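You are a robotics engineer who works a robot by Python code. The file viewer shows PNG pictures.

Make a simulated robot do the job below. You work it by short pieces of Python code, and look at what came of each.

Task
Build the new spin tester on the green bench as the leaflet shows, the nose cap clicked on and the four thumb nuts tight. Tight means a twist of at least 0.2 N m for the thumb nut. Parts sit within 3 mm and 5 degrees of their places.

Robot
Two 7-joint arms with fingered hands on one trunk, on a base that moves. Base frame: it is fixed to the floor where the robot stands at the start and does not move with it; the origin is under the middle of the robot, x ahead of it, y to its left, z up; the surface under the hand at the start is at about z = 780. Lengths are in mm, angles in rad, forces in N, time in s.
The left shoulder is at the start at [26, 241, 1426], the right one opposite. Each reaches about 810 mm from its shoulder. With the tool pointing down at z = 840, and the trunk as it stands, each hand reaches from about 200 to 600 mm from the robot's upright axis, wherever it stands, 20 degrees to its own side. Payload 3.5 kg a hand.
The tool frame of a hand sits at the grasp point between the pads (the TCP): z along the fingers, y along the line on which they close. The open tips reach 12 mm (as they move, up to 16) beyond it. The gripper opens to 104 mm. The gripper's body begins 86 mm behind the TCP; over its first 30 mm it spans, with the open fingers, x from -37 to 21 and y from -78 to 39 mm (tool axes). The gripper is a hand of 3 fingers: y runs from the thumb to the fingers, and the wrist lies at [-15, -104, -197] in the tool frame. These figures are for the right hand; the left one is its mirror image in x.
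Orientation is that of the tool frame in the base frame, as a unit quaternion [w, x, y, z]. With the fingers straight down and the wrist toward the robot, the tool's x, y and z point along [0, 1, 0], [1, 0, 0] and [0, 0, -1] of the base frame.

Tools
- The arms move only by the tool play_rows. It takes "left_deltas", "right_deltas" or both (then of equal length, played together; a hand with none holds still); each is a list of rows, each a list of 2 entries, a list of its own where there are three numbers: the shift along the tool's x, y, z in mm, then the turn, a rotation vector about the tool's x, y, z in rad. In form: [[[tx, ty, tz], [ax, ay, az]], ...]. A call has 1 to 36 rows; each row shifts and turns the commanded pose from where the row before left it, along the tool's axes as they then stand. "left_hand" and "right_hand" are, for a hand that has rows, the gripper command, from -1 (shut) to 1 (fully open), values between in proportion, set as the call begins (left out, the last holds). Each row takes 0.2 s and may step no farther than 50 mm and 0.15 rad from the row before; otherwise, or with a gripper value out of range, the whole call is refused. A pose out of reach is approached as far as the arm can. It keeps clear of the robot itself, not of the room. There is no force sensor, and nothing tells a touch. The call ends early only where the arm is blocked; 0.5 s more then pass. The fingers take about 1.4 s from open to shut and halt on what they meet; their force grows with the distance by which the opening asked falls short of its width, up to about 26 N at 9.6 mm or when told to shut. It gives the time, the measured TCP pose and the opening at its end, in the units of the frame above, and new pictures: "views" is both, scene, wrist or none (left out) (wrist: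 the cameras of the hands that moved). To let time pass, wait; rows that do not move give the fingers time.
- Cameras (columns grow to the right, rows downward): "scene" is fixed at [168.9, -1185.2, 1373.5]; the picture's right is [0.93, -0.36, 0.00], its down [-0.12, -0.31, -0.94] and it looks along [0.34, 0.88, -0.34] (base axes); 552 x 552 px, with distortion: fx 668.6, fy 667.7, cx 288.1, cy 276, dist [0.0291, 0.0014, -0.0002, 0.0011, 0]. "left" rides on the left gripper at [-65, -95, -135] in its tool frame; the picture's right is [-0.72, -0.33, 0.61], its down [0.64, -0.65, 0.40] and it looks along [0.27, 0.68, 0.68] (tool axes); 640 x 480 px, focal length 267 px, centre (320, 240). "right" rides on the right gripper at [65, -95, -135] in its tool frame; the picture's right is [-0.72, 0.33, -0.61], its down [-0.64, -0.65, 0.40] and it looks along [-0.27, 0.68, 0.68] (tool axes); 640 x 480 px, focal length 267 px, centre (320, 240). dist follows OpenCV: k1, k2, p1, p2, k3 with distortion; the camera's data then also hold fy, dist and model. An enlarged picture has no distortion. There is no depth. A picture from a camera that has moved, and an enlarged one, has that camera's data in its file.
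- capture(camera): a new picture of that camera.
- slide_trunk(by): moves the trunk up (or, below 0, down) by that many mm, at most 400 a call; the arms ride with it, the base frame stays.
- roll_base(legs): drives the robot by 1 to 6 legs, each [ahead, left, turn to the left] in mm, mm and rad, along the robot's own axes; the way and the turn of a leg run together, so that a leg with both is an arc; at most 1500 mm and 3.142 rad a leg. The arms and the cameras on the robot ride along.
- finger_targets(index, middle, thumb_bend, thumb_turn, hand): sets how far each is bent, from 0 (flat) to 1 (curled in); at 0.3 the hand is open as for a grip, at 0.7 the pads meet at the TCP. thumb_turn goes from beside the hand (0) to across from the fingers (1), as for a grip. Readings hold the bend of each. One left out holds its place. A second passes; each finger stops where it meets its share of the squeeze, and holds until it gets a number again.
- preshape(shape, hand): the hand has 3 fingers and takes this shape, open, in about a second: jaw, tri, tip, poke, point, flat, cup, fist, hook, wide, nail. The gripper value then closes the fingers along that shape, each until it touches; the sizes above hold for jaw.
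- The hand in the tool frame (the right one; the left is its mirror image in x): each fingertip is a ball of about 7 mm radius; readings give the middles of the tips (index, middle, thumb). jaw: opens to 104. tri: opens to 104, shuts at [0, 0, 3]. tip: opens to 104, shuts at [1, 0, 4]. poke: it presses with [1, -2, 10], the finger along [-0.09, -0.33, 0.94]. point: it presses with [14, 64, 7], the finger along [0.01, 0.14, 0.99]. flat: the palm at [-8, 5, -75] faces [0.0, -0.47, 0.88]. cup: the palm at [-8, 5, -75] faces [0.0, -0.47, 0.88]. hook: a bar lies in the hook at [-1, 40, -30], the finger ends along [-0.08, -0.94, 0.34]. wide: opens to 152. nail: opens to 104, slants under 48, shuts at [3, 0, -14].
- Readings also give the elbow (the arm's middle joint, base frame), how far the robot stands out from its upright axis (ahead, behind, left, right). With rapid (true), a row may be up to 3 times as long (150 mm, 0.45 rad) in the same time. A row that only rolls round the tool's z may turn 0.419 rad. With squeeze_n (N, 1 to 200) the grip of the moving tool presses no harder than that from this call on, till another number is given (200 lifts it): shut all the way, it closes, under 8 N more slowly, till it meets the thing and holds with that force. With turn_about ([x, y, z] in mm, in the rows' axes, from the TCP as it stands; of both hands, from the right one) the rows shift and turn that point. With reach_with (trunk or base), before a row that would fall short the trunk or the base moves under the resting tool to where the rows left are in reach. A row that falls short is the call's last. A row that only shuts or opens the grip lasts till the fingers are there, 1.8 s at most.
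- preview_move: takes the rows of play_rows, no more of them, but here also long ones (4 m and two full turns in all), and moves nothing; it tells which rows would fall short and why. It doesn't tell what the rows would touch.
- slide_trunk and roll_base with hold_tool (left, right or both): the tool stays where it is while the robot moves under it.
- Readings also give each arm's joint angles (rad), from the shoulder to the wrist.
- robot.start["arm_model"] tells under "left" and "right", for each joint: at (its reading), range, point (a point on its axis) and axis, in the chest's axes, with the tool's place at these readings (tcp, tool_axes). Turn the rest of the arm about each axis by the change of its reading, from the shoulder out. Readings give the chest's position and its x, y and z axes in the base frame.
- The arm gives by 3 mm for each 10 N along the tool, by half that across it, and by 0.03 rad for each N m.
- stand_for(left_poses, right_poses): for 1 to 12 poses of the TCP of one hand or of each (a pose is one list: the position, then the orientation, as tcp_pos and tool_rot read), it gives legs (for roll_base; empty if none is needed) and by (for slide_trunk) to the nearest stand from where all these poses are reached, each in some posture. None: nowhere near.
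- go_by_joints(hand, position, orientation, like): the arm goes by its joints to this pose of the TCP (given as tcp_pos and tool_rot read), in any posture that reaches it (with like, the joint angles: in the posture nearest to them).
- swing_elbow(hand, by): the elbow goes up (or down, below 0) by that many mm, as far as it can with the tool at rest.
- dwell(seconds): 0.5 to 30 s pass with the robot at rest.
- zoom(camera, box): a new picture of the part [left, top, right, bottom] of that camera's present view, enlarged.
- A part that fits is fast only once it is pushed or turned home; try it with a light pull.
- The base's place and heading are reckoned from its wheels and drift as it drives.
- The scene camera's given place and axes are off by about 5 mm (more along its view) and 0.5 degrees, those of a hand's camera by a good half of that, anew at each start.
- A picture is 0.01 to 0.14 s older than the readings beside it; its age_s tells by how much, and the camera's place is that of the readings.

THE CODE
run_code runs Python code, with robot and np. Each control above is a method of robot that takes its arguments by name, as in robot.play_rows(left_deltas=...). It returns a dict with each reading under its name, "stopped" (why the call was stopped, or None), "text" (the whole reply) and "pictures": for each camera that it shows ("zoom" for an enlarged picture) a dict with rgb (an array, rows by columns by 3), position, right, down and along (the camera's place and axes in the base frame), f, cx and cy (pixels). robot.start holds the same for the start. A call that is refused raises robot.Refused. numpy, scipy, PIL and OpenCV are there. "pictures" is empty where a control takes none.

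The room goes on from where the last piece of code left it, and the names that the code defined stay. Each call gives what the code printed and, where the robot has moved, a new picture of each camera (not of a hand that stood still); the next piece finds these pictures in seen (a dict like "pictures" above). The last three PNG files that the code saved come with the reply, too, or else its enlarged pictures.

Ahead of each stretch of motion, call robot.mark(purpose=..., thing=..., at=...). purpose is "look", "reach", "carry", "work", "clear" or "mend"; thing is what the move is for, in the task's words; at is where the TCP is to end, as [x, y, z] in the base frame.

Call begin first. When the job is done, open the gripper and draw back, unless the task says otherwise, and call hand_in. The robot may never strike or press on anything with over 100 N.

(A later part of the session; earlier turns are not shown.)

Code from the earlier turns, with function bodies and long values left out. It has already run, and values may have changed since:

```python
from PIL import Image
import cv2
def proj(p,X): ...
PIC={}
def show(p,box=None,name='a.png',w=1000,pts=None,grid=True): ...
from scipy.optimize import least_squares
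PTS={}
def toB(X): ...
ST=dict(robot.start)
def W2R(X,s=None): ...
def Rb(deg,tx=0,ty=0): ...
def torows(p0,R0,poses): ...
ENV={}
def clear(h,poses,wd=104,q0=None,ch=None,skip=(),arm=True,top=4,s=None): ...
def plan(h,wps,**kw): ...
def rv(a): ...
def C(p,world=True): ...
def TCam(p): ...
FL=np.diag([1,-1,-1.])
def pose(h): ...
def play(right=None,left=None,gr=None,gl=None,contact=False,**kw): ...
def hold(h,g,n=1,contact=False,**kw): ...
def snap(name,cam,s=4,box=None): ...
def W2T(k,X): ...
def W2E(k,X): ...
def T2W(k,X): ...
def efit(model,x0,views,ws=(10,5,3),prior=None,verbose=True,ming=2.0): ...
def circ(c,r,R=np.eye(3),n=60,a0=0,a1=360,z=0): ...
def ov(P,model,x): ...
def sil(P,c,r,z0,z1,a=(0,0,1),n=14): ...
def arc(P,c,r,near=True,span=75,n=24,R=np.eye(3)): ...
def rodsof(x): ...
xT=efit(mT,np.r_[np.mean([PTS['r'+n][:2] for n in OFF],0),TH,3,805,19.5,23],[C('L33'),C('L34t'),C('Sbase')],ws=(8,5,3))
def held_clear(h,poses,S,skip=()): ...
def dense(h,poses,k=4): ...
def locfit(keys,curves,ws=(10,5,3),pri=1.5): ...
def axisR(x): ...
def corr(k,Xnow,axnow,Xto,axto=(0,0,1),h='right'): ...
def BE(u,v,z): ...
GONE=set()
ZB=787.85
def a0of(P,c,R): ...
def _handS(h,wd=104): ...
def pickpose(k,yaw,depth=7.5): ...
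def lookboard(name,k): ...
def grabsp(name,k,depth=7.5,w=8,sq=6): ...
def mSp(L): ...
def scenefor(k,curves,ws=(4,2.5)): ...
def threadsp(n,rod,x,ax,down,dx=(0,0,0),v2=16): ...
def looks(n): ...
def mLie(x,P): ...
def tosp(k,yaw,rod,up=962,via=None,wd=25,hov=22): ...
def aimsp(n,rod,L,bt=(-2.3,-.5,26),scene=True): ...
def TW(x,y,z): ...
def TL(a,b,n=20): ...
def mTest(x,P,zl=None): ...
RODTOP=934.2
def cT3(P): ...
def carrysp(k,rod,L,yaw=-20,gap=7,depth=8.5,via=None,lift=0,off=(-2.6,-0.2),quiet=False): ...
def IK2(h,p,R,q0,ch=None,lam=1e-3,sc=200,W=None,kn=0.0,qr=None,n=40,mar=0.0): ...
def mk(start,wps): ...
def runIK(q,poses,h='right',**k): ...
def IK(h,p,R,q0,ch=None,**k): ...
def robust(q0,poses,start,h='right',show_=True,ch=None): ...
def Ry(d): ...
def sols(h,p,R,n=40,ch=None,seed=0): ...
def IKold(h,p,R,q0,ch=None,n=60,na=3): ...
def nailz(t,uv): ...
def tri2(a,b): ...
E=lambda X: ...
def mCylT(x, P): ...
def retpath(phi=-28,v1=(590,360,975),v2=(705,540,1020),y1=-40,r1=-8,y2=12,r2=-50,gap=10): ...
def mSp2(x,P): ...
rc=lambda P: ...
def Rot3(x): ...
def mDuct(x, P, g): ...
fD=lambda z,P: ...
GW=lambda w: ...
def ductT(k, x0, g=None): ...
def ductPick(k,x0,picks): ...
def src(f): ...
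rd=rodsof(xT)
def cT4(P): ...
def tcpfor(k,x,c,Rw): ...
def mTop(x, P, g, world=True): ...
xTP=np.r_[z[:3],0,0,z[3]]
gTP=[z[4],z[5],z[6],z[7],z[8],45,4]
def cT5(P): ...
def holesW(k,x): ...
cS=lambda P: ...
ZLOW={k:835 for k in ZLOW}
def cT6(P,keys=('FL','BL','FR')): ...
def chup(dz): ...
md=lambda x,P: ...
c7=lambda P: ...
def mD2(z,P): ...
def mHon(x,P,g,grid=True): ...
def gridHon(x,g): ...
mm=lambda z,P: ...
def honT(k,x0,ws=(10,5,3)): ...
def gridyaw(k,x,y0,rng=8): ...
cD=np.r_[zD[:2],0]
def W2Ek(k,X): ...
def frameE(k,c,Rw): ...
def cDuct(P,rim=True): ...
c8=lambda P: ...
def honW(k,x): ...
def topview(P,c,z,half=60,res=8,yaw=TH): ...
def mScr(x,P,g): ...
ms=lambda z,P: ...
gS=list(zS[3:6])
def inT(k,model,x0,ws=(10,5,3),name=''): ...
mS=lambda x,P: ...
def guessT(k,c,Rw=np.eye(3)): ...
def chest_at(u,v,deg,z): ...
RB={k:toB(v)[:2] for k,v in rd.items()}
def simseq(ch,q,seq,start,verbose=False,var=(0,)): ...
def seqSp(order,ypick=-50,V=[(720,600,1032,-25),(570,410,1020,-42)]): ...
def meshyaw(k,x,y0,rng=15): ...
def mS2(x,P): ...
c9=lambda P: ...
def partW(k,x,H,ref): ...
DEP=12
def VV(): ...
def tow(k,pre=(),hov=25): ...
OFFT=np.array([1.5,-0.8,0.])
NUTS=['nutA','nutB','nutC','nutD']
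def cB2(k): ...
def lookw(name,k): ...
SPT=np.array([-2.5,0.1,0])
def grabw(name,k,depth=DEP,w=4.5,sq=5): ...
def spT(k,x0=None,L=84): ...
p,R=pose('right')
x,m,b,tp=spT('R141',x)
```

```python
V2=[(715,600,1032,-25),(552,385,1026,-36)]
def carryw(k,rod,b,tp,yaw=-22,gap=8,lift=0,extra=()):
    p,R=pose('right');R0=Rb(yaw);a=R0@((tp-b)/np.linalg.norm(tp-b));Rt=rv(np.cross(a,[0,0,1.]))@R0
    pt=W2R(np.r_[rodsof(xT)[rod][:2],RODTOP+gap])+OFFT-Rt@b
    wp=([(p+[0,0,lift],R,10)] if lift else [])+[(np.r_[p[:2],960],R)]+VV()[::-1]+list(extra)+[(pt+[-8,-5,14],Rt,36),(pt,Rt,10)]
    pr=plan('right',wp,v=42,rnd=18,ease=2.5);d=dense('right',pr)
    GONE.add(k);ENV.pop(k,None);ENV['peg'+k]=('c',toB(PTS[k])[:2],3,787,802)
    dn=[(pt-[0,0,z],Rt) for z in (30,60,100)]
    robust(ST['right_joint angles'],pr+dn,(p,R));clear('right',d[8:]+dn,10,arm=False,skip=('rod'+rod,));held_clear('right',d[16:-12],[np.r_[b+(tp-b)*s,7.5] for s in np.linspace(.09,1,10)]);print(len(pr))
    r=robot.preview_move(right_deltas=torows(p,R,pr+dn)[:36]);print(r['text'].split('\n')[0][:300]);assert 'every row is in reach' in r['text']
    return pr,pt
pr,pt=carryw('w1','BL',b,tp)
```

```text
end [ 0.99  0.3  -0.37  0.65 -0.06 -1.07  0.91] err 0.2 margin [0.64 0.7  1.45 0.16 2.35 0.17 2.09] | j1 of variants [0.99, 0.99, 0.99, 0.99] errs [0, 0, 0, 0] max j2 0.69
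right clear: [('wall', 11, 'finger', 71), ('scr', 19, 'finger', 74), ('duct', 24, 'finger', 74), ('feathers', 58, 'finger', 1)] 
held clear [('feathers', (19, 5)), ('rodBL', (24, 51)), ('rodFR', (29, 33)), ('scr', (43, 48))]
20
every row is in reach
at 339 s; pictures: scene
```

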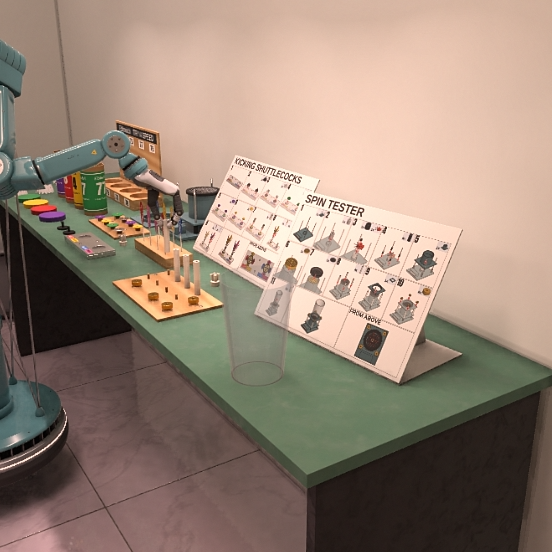

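```python
play(right=pr)
def looksw(n):
    snap('R%dw'%n,'right',4);snap('R%d'%n,'right',6,[210,220,370,380]);snap('S%d'%n,'scene',6,[160,118,252,210])
looksw(142)
def cT10(P):
    rd=rodsof(xT);out=[]
    for k in rd:
        c=rd[k]
        if ZLOW[k]<905:out+=sil(P,c,2.97,ZLOW[k],914,n=14)
        else:out+=sil(P,c,7.45,835,905,n=8)
        out+=[arc(P,np.r_[c[:2],918.3],2.97,span=55,n=8),arc(P,np.r_[c[:2],RODTOP],1.97,near=False,span=70,n=8)]
    out+=cDuct(P,rim=False)[:1]+[mTop(xTP,P,gTP)[i] for i in (4,)]
    return [c for c in out if (((c-P['position'])@P['along'])>15).all()]
P=C('R142w');show(P,name='b.png',pts=[proj(P,c) for c in cT10(P)],w=1200);show(PIC['S142'],name='a.png')
```

```text
right meas-cmd [-1.3  1.9 -2.7] [-0.21 -0.1  -0.03]
right t 343.5 tcp [ 727.5   894.96 1015.43] benchW [ 900.7  741.6 1015.4] yaw/tilt [-22.01  -1.66  -0.8 ] w 7.3 q [1.016, 0.346, -0.318, 0.946, -0.026, -1.375, 0.808] elbowB [ 539.  652. 1160.] tips [[5.4, 9.8, 3.9], [-11.0, 9.8, 4.2], [-0.5, -11.3, 3.1]]
b.png origin 0 0 scale 0.4688
a.png origin 0 0 scale 1.8116
at 344 s; pictures: scene, right, b.png, a.png
```

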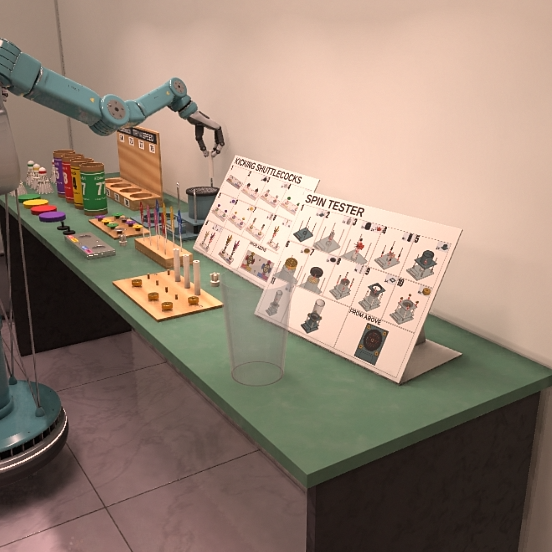

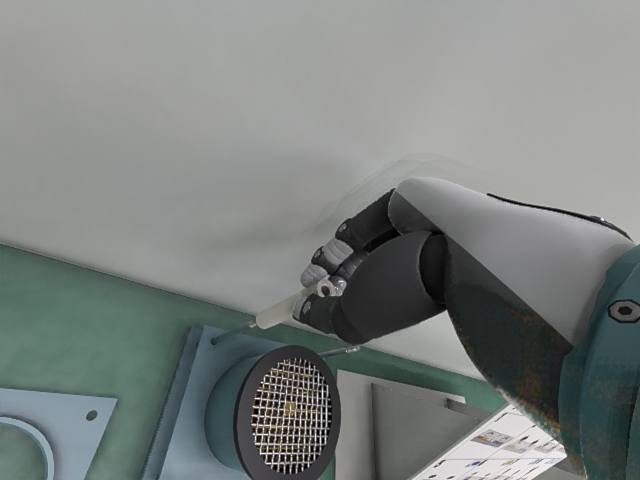

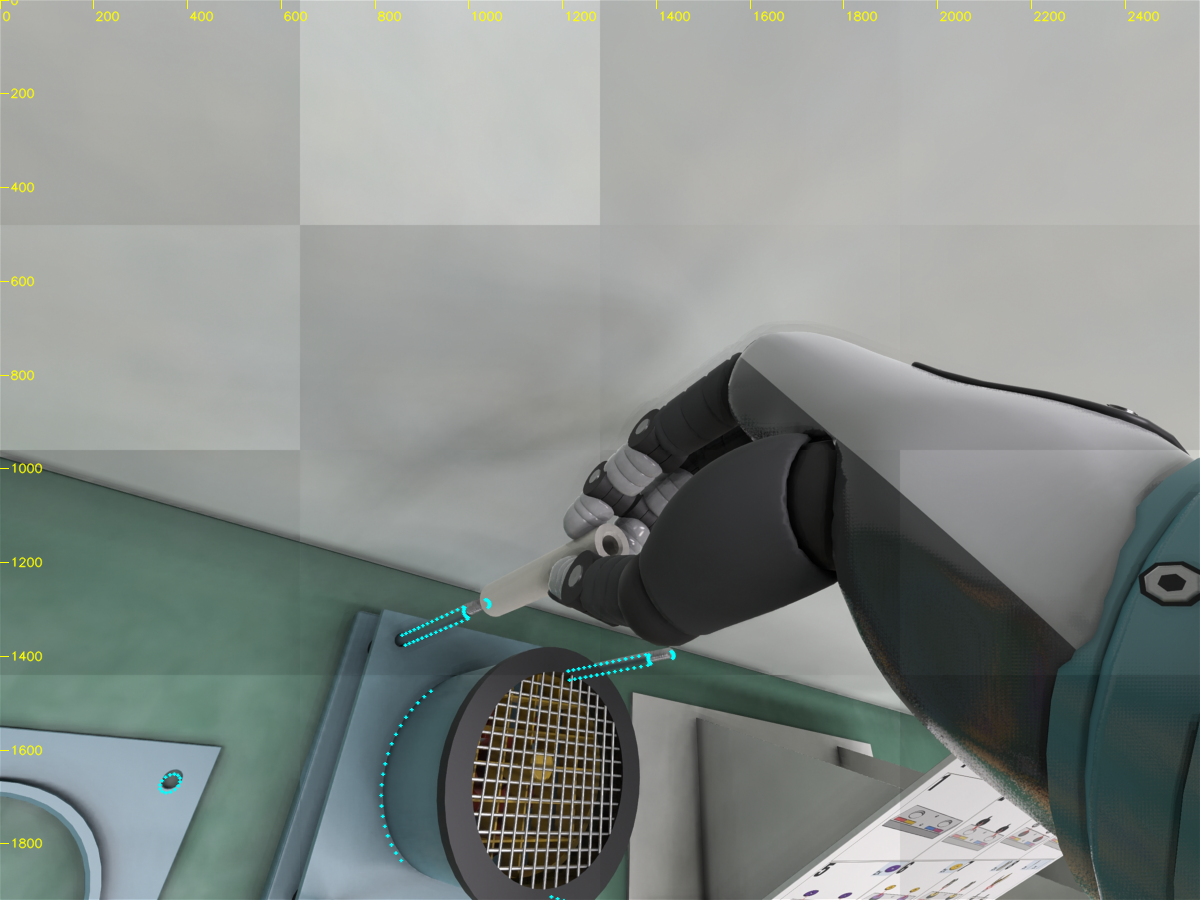

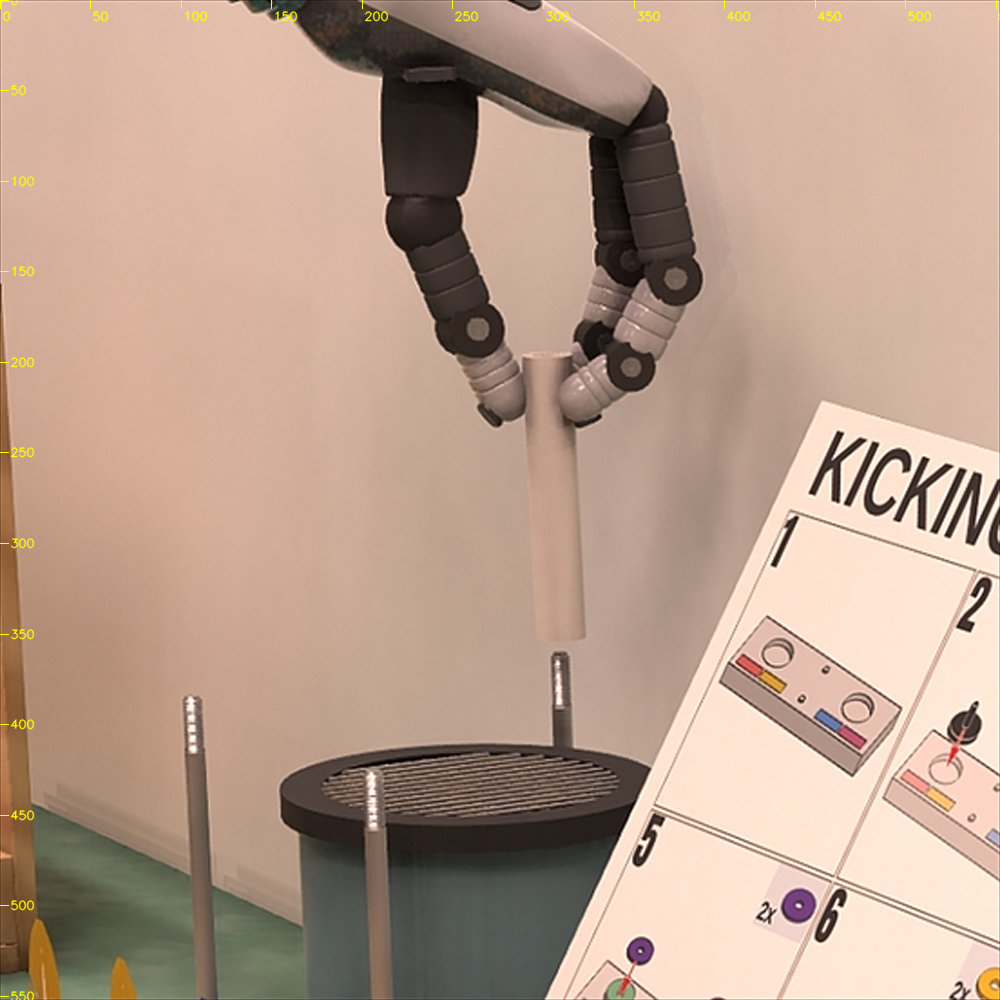

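```python
def cT10(P):
    rd=rodsof(xT);out=[]
    for k in rd:
        c=rd[k];d=P['position'][:2]-c[:2]
        if ZLOW[k]<905:out+=sil(P,c,2.97,ZLOW[k] if d@(c[:2]-xT[:2])>-1500 else 885,914,n=14)
        out+=[arc(P,np.r_[c[:2],918.3],2.97,span=55,n=8)]
        if k!=ATROD:out+=[arc(P,np.r_[c[:2],RODTOP],1.97,near=False,span=70,n=8)]
    t=mTop(xTP,P,gTP) if TOPDOWN else None
    out+=cDuct(P,rim=False)[:1]+([t[4],t[1]] if TOPDOWN else [])
    if xSW is not None:out+=mScr(xSW,P,gS)[:2]
    return [c for c in out if (((c-P['position'])@P['along'])>15).all()]
TOPDOWN=True;xSW=None
def mW(L=84):
    def m(x,P):
        R=axisR(x[3:5]);c=x[:3];a=R[:,2];a0=a0of(P,c,R);t=c+a*L
        if P['cam']=='scene':return sil(P,c,7.45,1,L-22,a,16)+[circ(c,7.45,R,12,a0-60,a0+60),circ(t,7.45,R,10,a0+130,a0+230)]
        s=sorted(sil(P,c,7.45,1,L-2,a,24),key=lambda s:proj(P,s)[0,1])
        return [s[0],s[1][:11],circ(c,7.45,R,20,a0-80,a0+80),circ(t,7.45,R,30,a0-190,a0-20),circ(t-a*1.0,3.5,R,20,a0-190,a0-20)]
    return m
def aimw(n,rod,b,tp,scene=True):
    global ATROD;ATROD=rod
    kw,k,ks='R%dw'%n,'R%d'%n,'S%d'%n
    locfit([kw,k],cT10,ws=(12,6,3,2));P=C(k);rp=rodsof(xT)[rod];V=[P];S=C(ks)
    if scene:
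        S=scenefor(ks,lambda P:sil(P,rp,2.9,919,931,n=14));S['position']=S['position']+[0,0,-0.0];V.append(S)
    m=mW();bw=T2W(k,b);a=T2W(k,tp)-bw;a/=np.linalg.norm(a)
    s=least_squares(lambda t:axisR(t)[:,2]-a,[0,0]).x
    if scene:
        z=efit(lambda z,P:m(np.r_[z[:3]+([0,0,z[5]] if P['cam']=='scene' else [0,0,0]),z[3:5]],P),np.r_[bw,s,-1.0],V,ws=(16,8,4,2.5),prior=[4,4,3,.08,.08,.5]);x=z[:5];dz=z[5]
    else:x=efit(m,np.r_[bw,s],V,ws=(16,8,4,2.5),prior=[4,4,2,.08,.08]);dz=-1
    ax=axisR(x[3:5])[:,2];b=W2T(k,x[:3]);tp=W2T(k,x[:3]+ax*84)
    print('bottom - rod top (bench)',toB(x[:3]-np.r_[rp[:2],RODTOP]).round(2),'lean deg',np.degrees(toB(ax)[:2]).round(2),'in tool',b.round(2),tp.round(2))
    rc=lambda P:sil(P,rp,2.95,885,932,n=24)+[circ(np.r_[rp[:2],RODTOP],1.9,n=12),arc(P,np.r_[rp[:2],918.3],3,n=12)]
    q=proj(P,x[:3]+ax*35);w=340
    a=show(PIC[k],[q[0]-w,q[1]-w,q[0]+w,q[1]+w],None,800,pts=[proj(P,c) for c in m(x,P)+rc(P)])
    q=proj(S,x[:3]+ax*30);w=125;bb=show(PIC[ks],[q[0]-w,q[1]-w,q[0]+w,q[1]+w],None,800,pts=[proj(S,c+[0,0,dz]) for c in m(x,S)+rc(S)])
    Image.fromarray(np.hstack([cv2.resize(a,(800,800)),cv2.resize(bb,(800,800))])).save('a.png')
    return x,ax
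x,ax=aimw(142,'BL',b,tp)
P=C('R142w');zz=efit(lambda z,P:mScr(np.r_[z[:3],0,0,0],P,gS)[:2],np.r_[cD[:2],912.6],[P],ws=(10,5,2.5));print(toB(zz))
```

```text
R142w nz [-1.43  0.67 -0.57] [-0.14  0.01 -0.03] inl 148 / 178
scene shift [-0.3]
fit [718.28 915.53 939.11  -0.03  -0.01  -3.08] inliers 124 of 159 rms 0.36
bottom - rod top (bench) [-0.08 -1.18  4.91] lean deg [-0.05  1.52] in tool [-3.04  0.42 76.04] [-2.34  2.03 -7.94]
fit [671.07 844.54 912.91] inliers 54 of 76 rms 0.29
[838.77 678.28 912.91]
at 344 s; pictures: a.png
```

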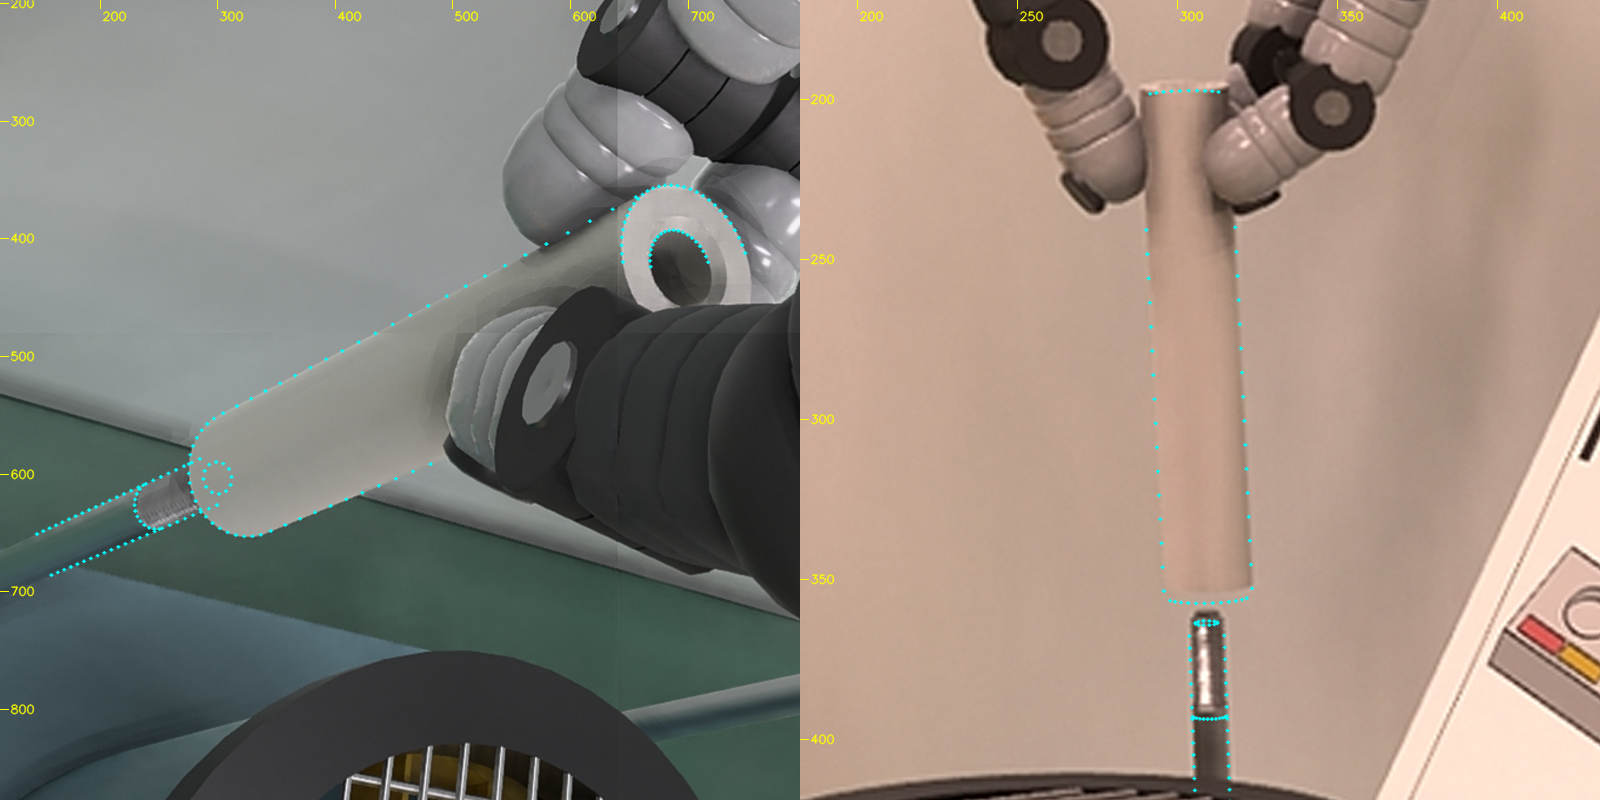

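```python
xSW=np.r_[zz,0,0,0]
def startw(n,rod,x,ax,down=11):
    rp=rodsof(xT)[rod];g=x[2]-RODTOP
    p1,R1=corr('R%d'%n,x[:3],ax,np.r_[rp[:2],RODTOP+min(g-1,2.5)]);print('shift',(p1-pose('right')[0]).round(1))
    dn=W2E('R%d'%n,np.r_[rp[:2],800])-W2E('R%d'%n,np.r_[rp[:2],900]);dn=dn/100*.5+np.array([0,0,-.5])
    play(right=[(p1,R1),(p1+dn*1.5,R1),(p1+dn*4,R1),(p1+dn*8,R1),(p1+dn*(down+2.5),R1)]);return dn
dn=startw(142,'BL',x,ax)
looksw(143);b,tp=W2T('R142',x[:3]),W2T('R142',x[:3]+ax*84)
x,ax=aimw(143,'BL',b,tp)
```

```text
shift [ 0.3 -0.8 -2.3]
right meas-cmd [-0.1 -0.9 -0.5] [-0.21  0.22 -0.  ]
right t 344.9 tcp [727.78 893.75 999.4 ] benchW [900.7 740.4 999.4] yaw/tilt [-22.04  -1.     0.5 ] w 7.8 q [0.995, 0.347, -0.302, 0.927, -0.012, -1.333, 0.813] elbowB [ 540.  649. 1156.] tips [[5.4, 9.8, 3.9], [-11.0, 9.8, 4.2], [-0.5, -11.3, 3.1]]
R143w nz [-1.38  0.56  0.56] [-0.19  0.09 -0.01] inl 217 / 247
scene shift [-0.14]
fit [717.22 917.26 924.17   0.01   0.01  -1.09] inliers 133 of 159 rms 0.36
bottom - rod top (bench) [ -0.74   0.75 -10.03] lean deg [ 0.36 -0.85] in tool [-1.75 -0.27 75.9 ] [-2.3   2.02 -8.06]
at 345 s; pictures: scene, right, a.png
```

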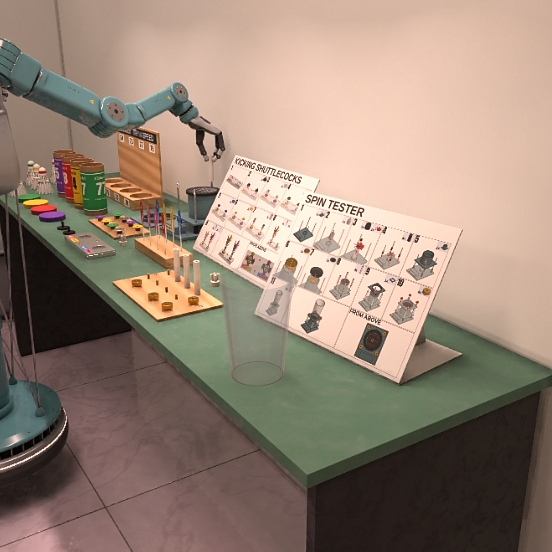

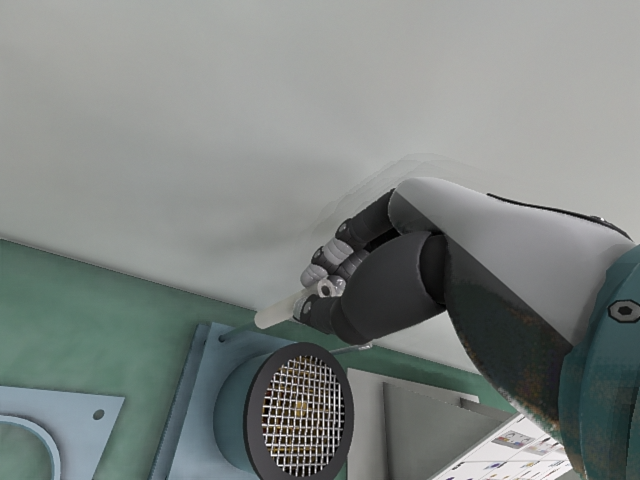

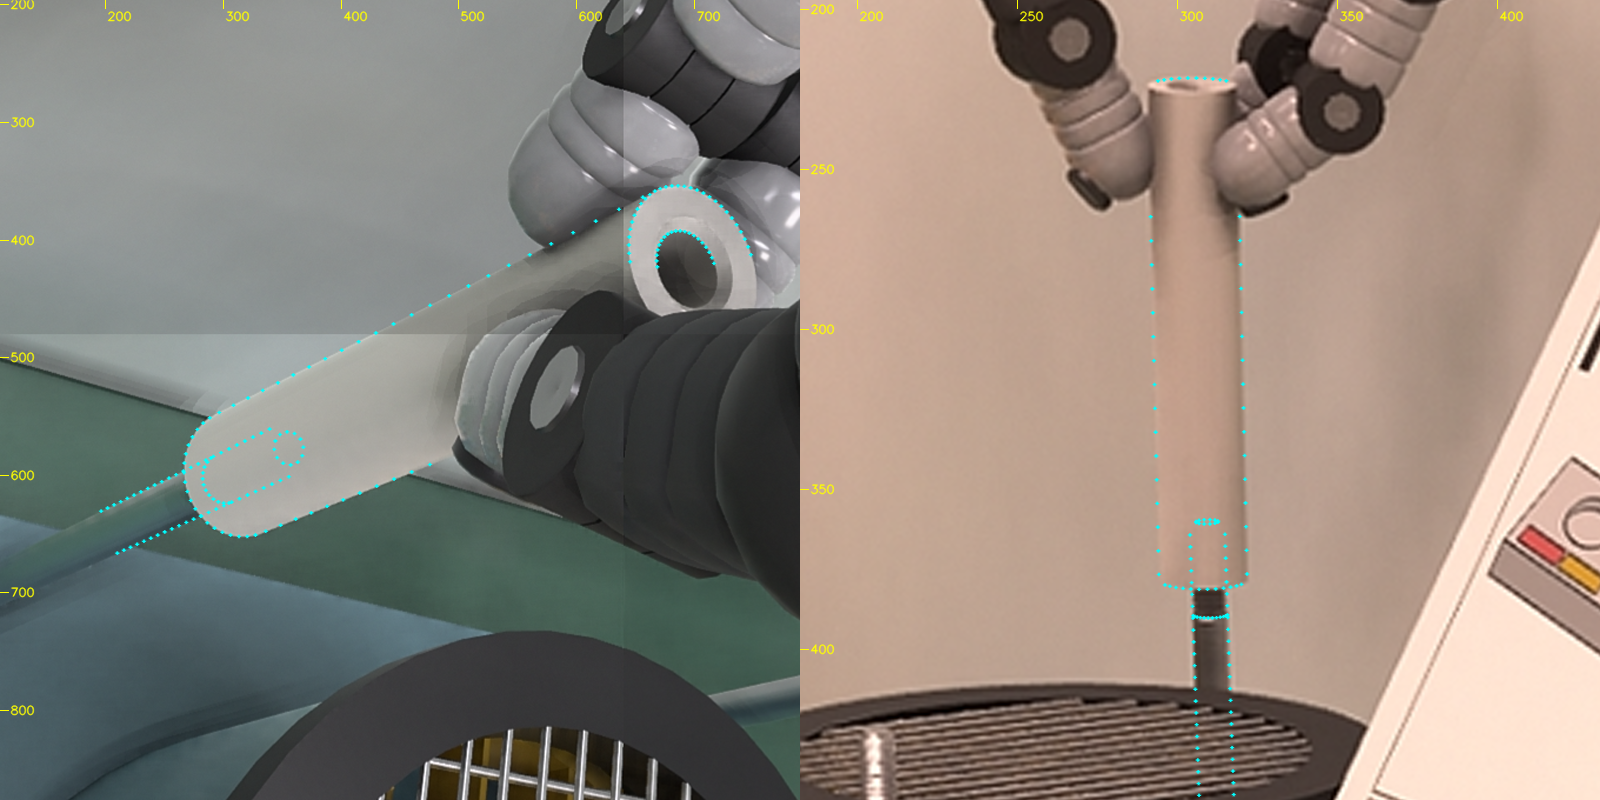

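```python
def finishw(n,rod,x,ax,dn,end=829.8,wd=22):
    p,R=pose('right');rp=rodsof(xT)[rod];top=x[:3]+ax*72
    lat=W2E('R%d'%n,np.r_[rp[:2],top[2]])-W2E('R%d'%n,top);down=x[2]-end
    pe=p+lat*.7+dn*down;ps=plan('right',[(p+lat*.7+dn*down*.3,R,22),(pe,R,22)],ease=2)
    clear('right',[(pe,R)],wd,arm=False,skip=('rod'+rod,),top=3);clear('right',[(pe,R)],9,arm=False,skip=('rod'+rod,),top=3)
    return ps
ps=finishw(143,'BL',x,ax,dn)
play(right=ps)
robot.mark(purpose='clear',thing='long white spacer',at=(pose('right')[0]+[0,0,55]).tolist())
hold('right',GW(22),1)
snap('R144','right',4);snap('S144','scene',6,[160,140,252,232]);show(PIC['R144'],box=[400,700,1800,1900],name='b.png');show(PIC['S144'],name='a.png')
```

```text
right clear: [('wall', 9, 'finger', 0), ('scr', 17, 'finger', 0), ('duct', 21, 'finger', 0)] 
right clear: [('wall', 11, 'finger', 0), ('scr', 18, 'finger', 0), ('duct', 22, 'finger', 0)] 
right meas-cmd [-0.5 -0.4  0.2] [-0.12  0.08 -0.02]
right t 346.6 tcp [727.67 893.92 905.15] benchW [900.6 740.5 905.1] yaw/tilt [-22.06  -0.96   0.42] w 7.8 q [0.986, 0.279, -0.325, 0.593, -0.075, -1.018, 0.901] elbowB [ 533.  670. 1152.] tips [[5.4, 9.8, 3.9], [-11.0, 9.8, 4.2], [-0.5, -11.3, 3.1]]
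right meas-cmd [-0.2 -0.2  0.3] [-0.03  0.02 -0.01]
right t 347.9 tcp [727.58 893.87 905.26] benchW [900.6 740.5 905.3] yaw/tilt [-22.06  -0.95   0.4 ] w 21.6 q [0.984, 0.279, -0.325, 0.595, -0.075, -1.018, 0.901] elbowB [ 537.  671. 1151.] tips [[6.3, 17.6, 4.0], [-11.2, 17.9, 4.1], [0.7, -18.4, 2.7]]
b.png origin 400 700 scale 0.7143
a.png origin 0 0 scale 1.8116
at 348 s; pictures: scene, right, b.png, a.png
```

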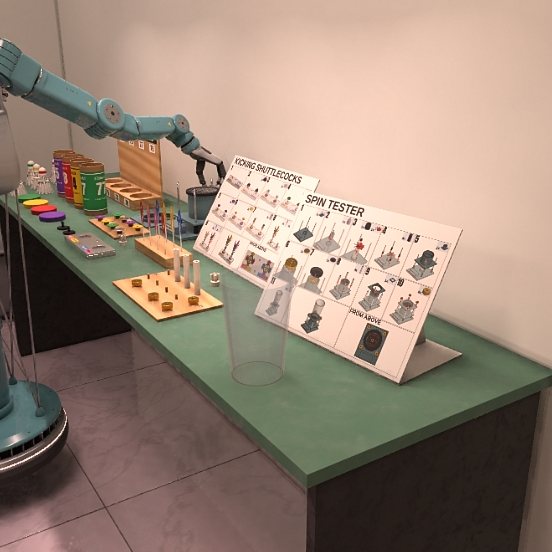

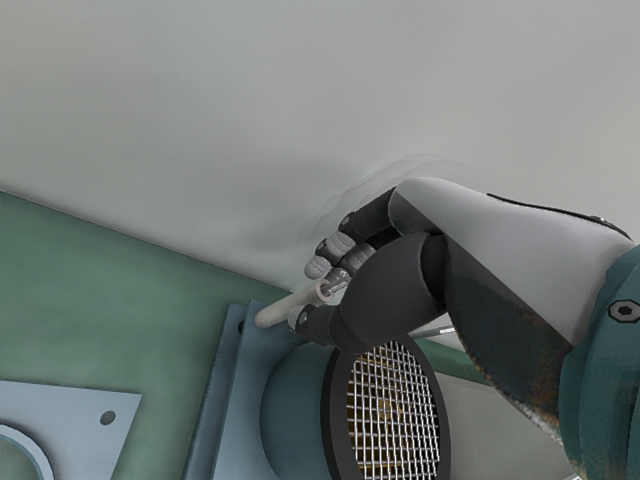

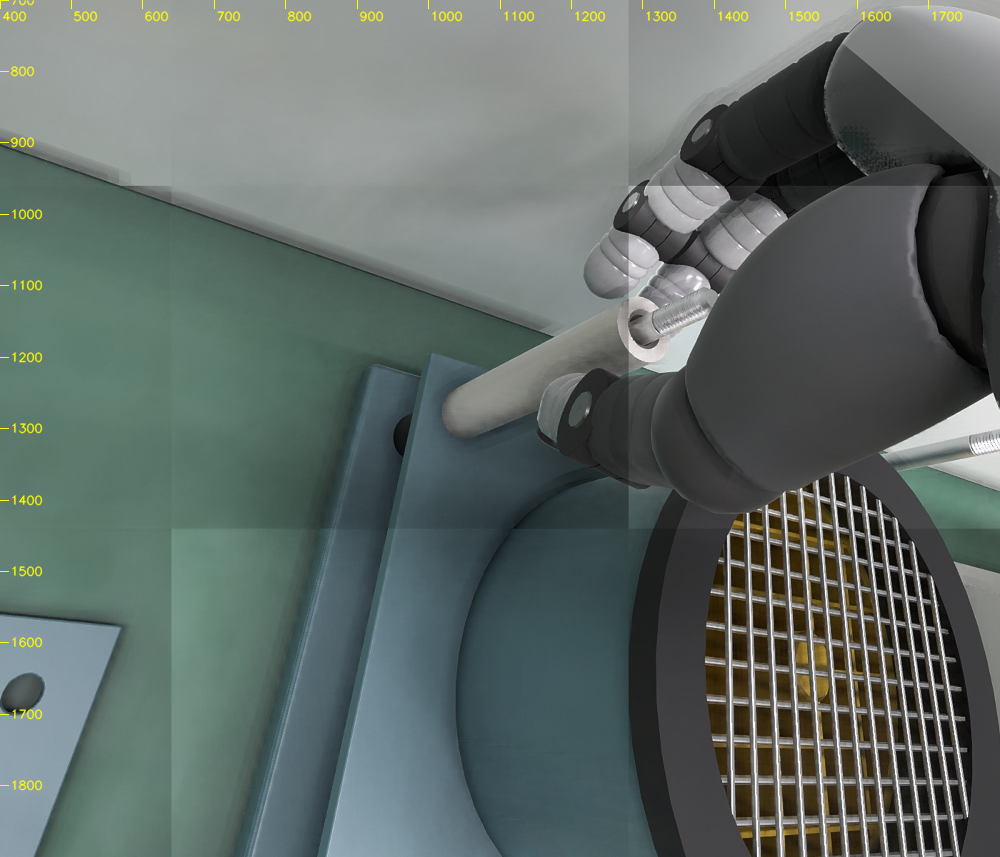

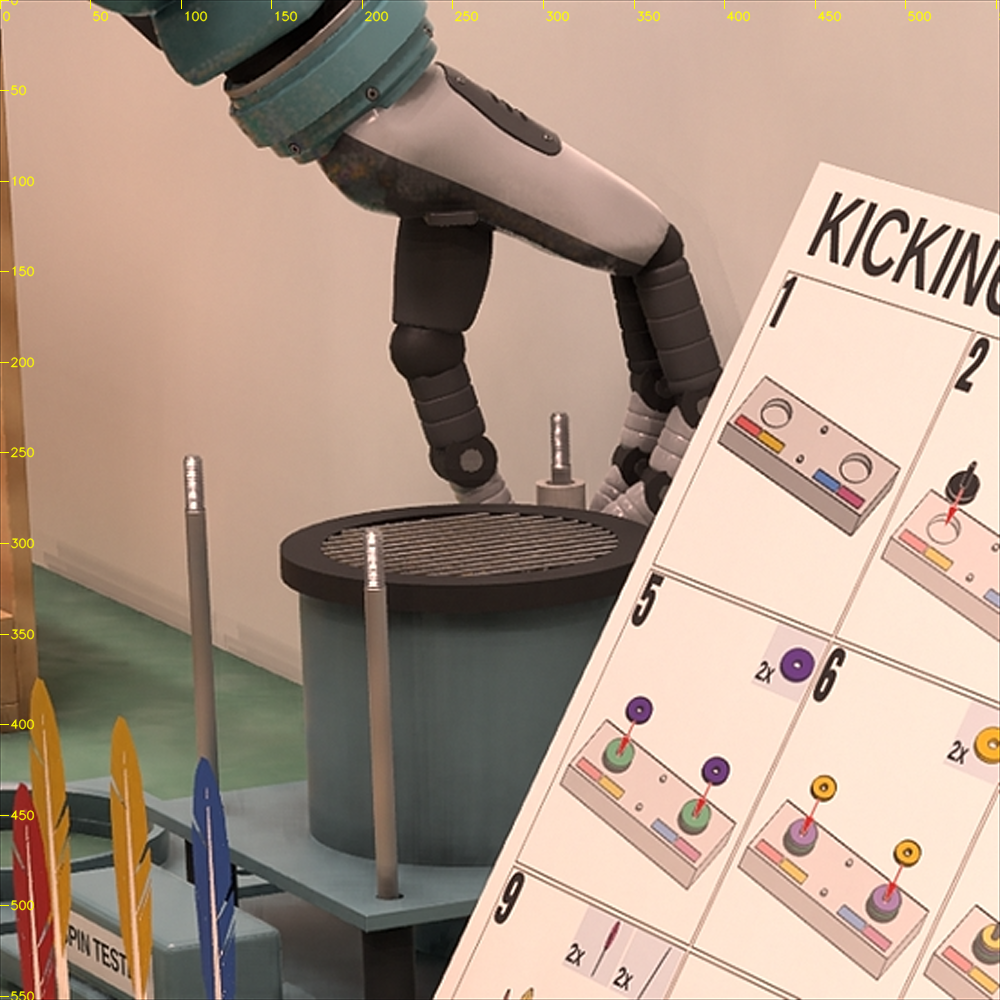

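```python
ZLOW['BL']=913;ENV['wBL']=('c',RB['BL'],7.5,828,912.5)
p,R=pose('right');OFFB=np.array([0.8,-0.4,0])
pr,pg=tow('w2',pre=[(np.r_[p[:2],968],R,26)])
clear('right',dense('right',pr,4)[:24],22,arm=False,top=4)
robot.mark(purpose='reach',thing='long white spacer',at=pg.tolist())
play(right=pr,gr=GW(25))
t=lookw('R145','w2')
```

```text
right clear: [('wall', 7, 'finger', 0), ('wBL', 8, 'finger', 1), ('w2', 12, 'finger', 43), ('rodBL', 12, 'finger', 1), ('scr', 16, 'finger', 0)] ('ikerr 0.0', 'q', [-0.49, 0.38, 1.08, 1.72, 0.56, -1.08, 0.18], 'elbow', [216.0, 452.0, 1067.0])
end [-0.47  0.37  1.05  1.65  0.54 -1.01  0.16] err 0.1 margin [0.61 0.68 1.4  0.16 2.26 0.17 2.1 ] | j1 of variants [-0.47, -0.5, -0.44, -0.47] errs [0, 0, 0, 0] max j2 0.69
22
right clear: [('wBL', 4, 'finger', 2), ('rodBL', 9, 'finger', 2), ('wall', 9, 'finger', 0), ('scr', 17, 'finger', 0)] 
right meas-cmd [ 2.   0.2 -2.7] [ 0.12 -0.03  0.35]
right t 352.6 tcp [477.33 371.37 886.32] benchW [558.7 272.8 886.3] yaw/tilt [-35.71   0.02   0.1 ] w 24.1 q [-0.492, 0.386, 1.079, 1.7, 0.567, -1.068, 0.173] elbowB [ 218.  449. 1066.] tips [[6.5, 19.4, 3.8], [-11.2, 18.8, 4.2], [0.4, -20.9, 2.9]]
R145 nz [-0.3  -0.11 -0.1 ] [-0.05 -0.15 -0.1 ] inl 66 / 88
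w2 top in tool [-2.85 -2.18 14.62] offset [ 0.1   0.34 -0.15]
b.png origin 700 900 scale 0.9167
at 353 s; pictures: scene, right, b.png
```

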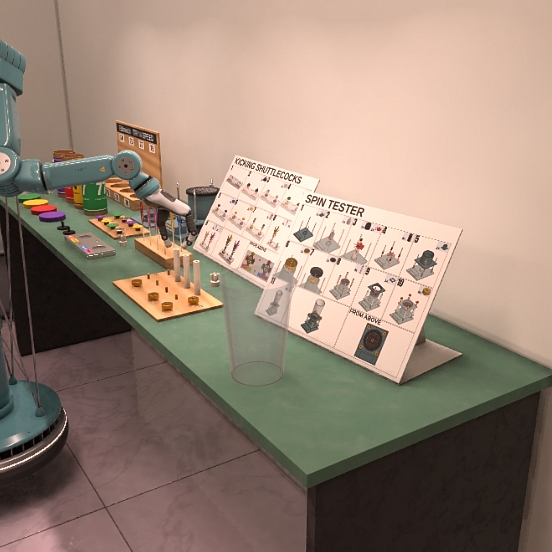

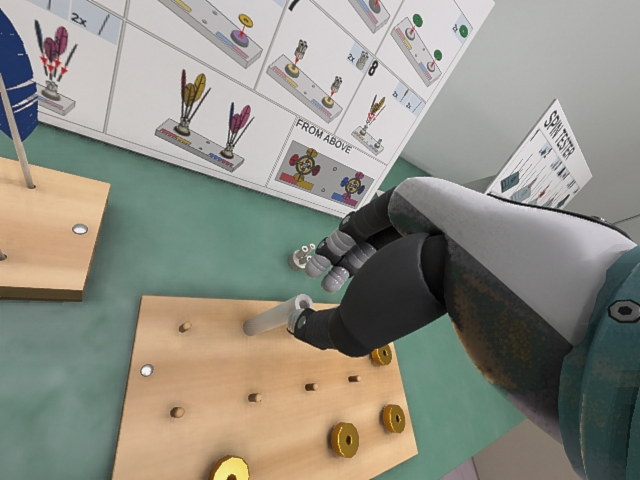

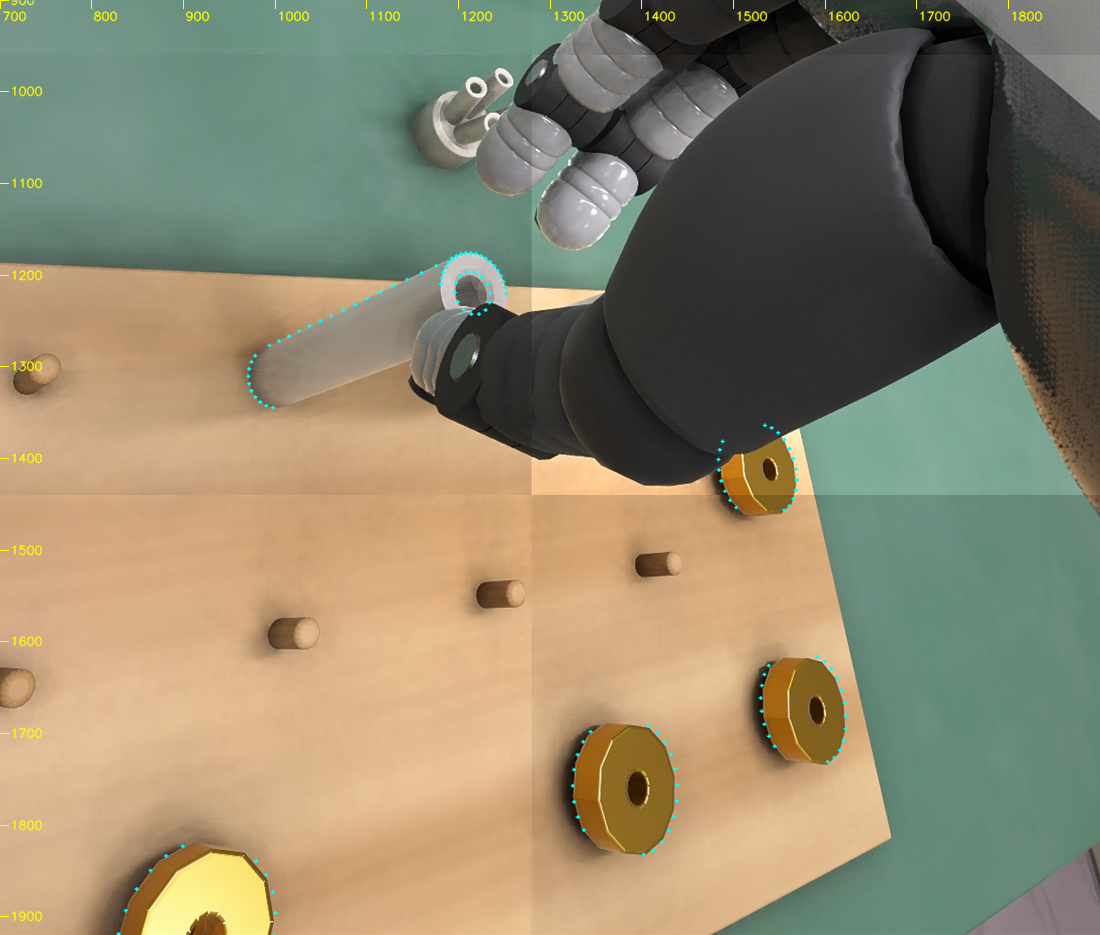

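```python
SPT=np.array([-2.4,1.2,0])
grabw('R145','w2')
snap('R146','right',6,[230,220,390,380]);x,m,b,tp=spT('R146')
show(PIC['R146'],name='b.png',pts=ov(TCam('R146'),m,x),w=800)
pr,pt=carryw('w2','BR',b,tp,lift=18,extra=[(BE(820,622,1034),Rb(-23))])
```

```text
right meas-cmd [ 0.9 -0.9 -0.3] [ 0.08 -0.21  0.08]
right t 354.0 tcp [474.47 371.9  863.09] benchW [556.  273.8 863.1] yaw/tilt [-35.67   0.08   0.07] w 24.1 q [-0.476, 0.363, 1.051, 1.648, 0.553, -1.002, 0.15] elbowB [ 218.  457. 1062.] tips [[6.5, 19.4, 3.8], [-11.2, 18.8, 4.2], [0.4, -20.9, 2.9]]
right meas-cmd [ 0.5 -0.5  0.1] [ 0.04 -0.11  0.03]
right t 355.4 tcp [474.47 371.9  863.09] benchW [556.  273.8 863.1] yaw/tilt [-35.67   0.08   0.07] w 6.2 q [-0.476, 0.363, 1.052, 1.648, 0.553, -1.002, 0.15] elbowB [ 218.  457. 1062.] tips [[5.8, 9.2, 4.1], [-11.2, 10.6, 4.5], [0.0, -12.4, 3.4]]
spacer bottom in tool [-2.12  0.51 75.19] top [-2.81  0.83 -8.81]
b.png origin 0 0 scale 0.625
end [ 0.83  0.52 -0.24  0.83  0.13 -1.07  0.71] err 0.1 margin [0.59 0.76 1.38 0.16 2.24 0.18 2.11] | j1 of variants [0.83, 0.83, 0.84, 0.83] errs [0, 0, 0, 0] max j2 0.73
right clear: [('scr', 8, 'finger', 82), ('wall', 11, 'finger', 79), ('duct', 15, 'finger', 82), ('w3', 25, 'finger', 0)] 
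held clear [('feathers', (19, 19)), ('rodBR', (24, 59)), ('rodFR', (26, 47)), ('w3', (43, 0))]
22
every row is in reach
at 355 s; pictures: scene, right, b.png
```

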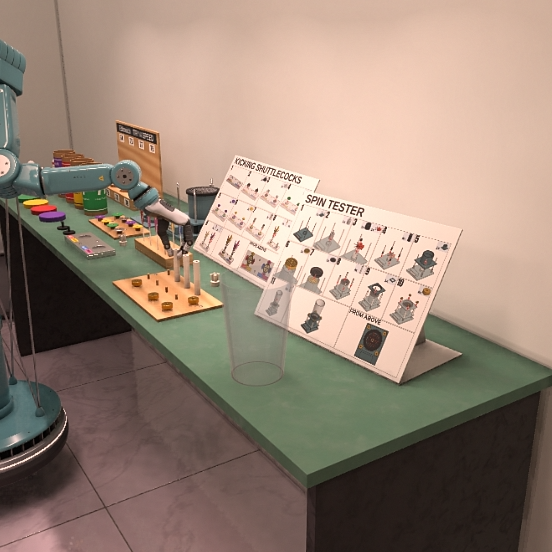

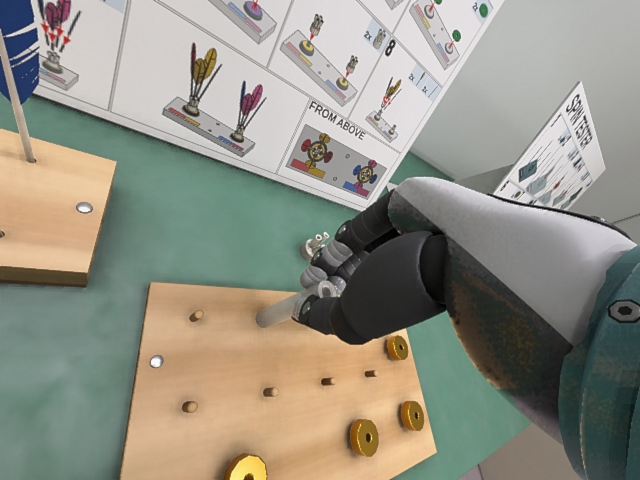

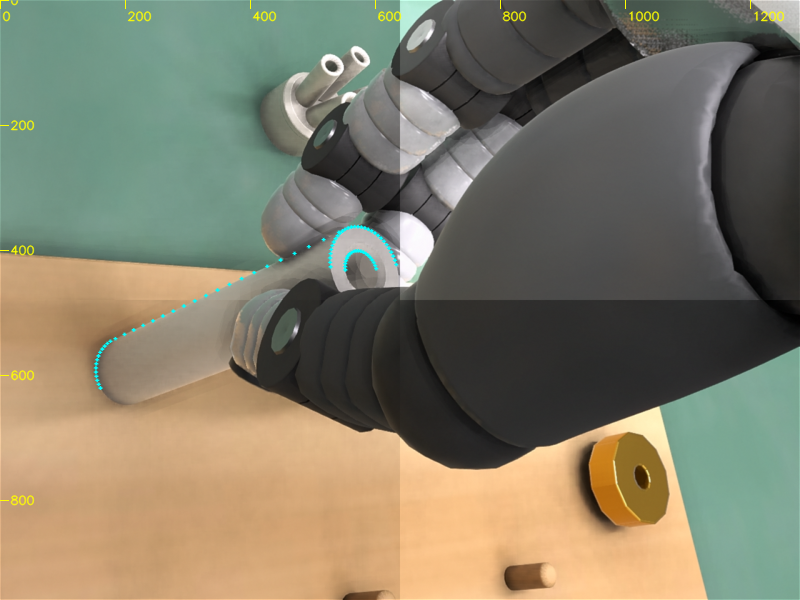

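```python
robot.mark(purpose='carry',thing='long white spacer',at=(pt-[0,0,105]).tolist())
play(right=pr)
looksw(147)
x,ax=aimw(147,'BR',b,tp,scene=False)
P=C('R147w');show(P,box=[300,900,1900,1920],name='b.png',pts=[proj(P,c) for c in cT10(P)],w=1200)
```

```text
right meas-cmd [ 1.6 -1.2  1.2] [0.23 0.09 0.1 ]
right t 360.1 tcp [ 751.21  774.78 1018.25] benchW [ 901.9  619.1 1018.2] yaw/tilt [-21.92  -0.11  -0.29] w 8.5 q [0.901, 0.588, -0.206, 1.063, 0.178, -1.356, 0.642] elbowB [ 532.  571. 1157.] tips [[5.8, 9.2, 4.1], [-11.2, 10.7, 4.3], [-0.3, -11.6, 2.5]]
code83:4: RuntimeWarning: invalid value encountered in sqrt
  return [c+a*s+m*r*r/D+sg*t*r*np.sqrt(1-(r/D)**2) for sg in (1,-1)]
R147w nz [-1.38  0.08 -0.32] [ 0.01  0.   -0.1 ] inl 115 / 128
fit [742.5  797.97 943.55  -0.     0.03] inliers 90 of 105 rms 0.32
bottom - rod top (bench) [-1.05 -1.19  9.35] lean deg [ 1.87 -0.16] in tool [-2.31 -1.39 74.38] [-2.02  1.42 -9.58]
b.png origin 300 900 scale 0.75
at 360 s; pictures: scene, right, a.png, b.png
```

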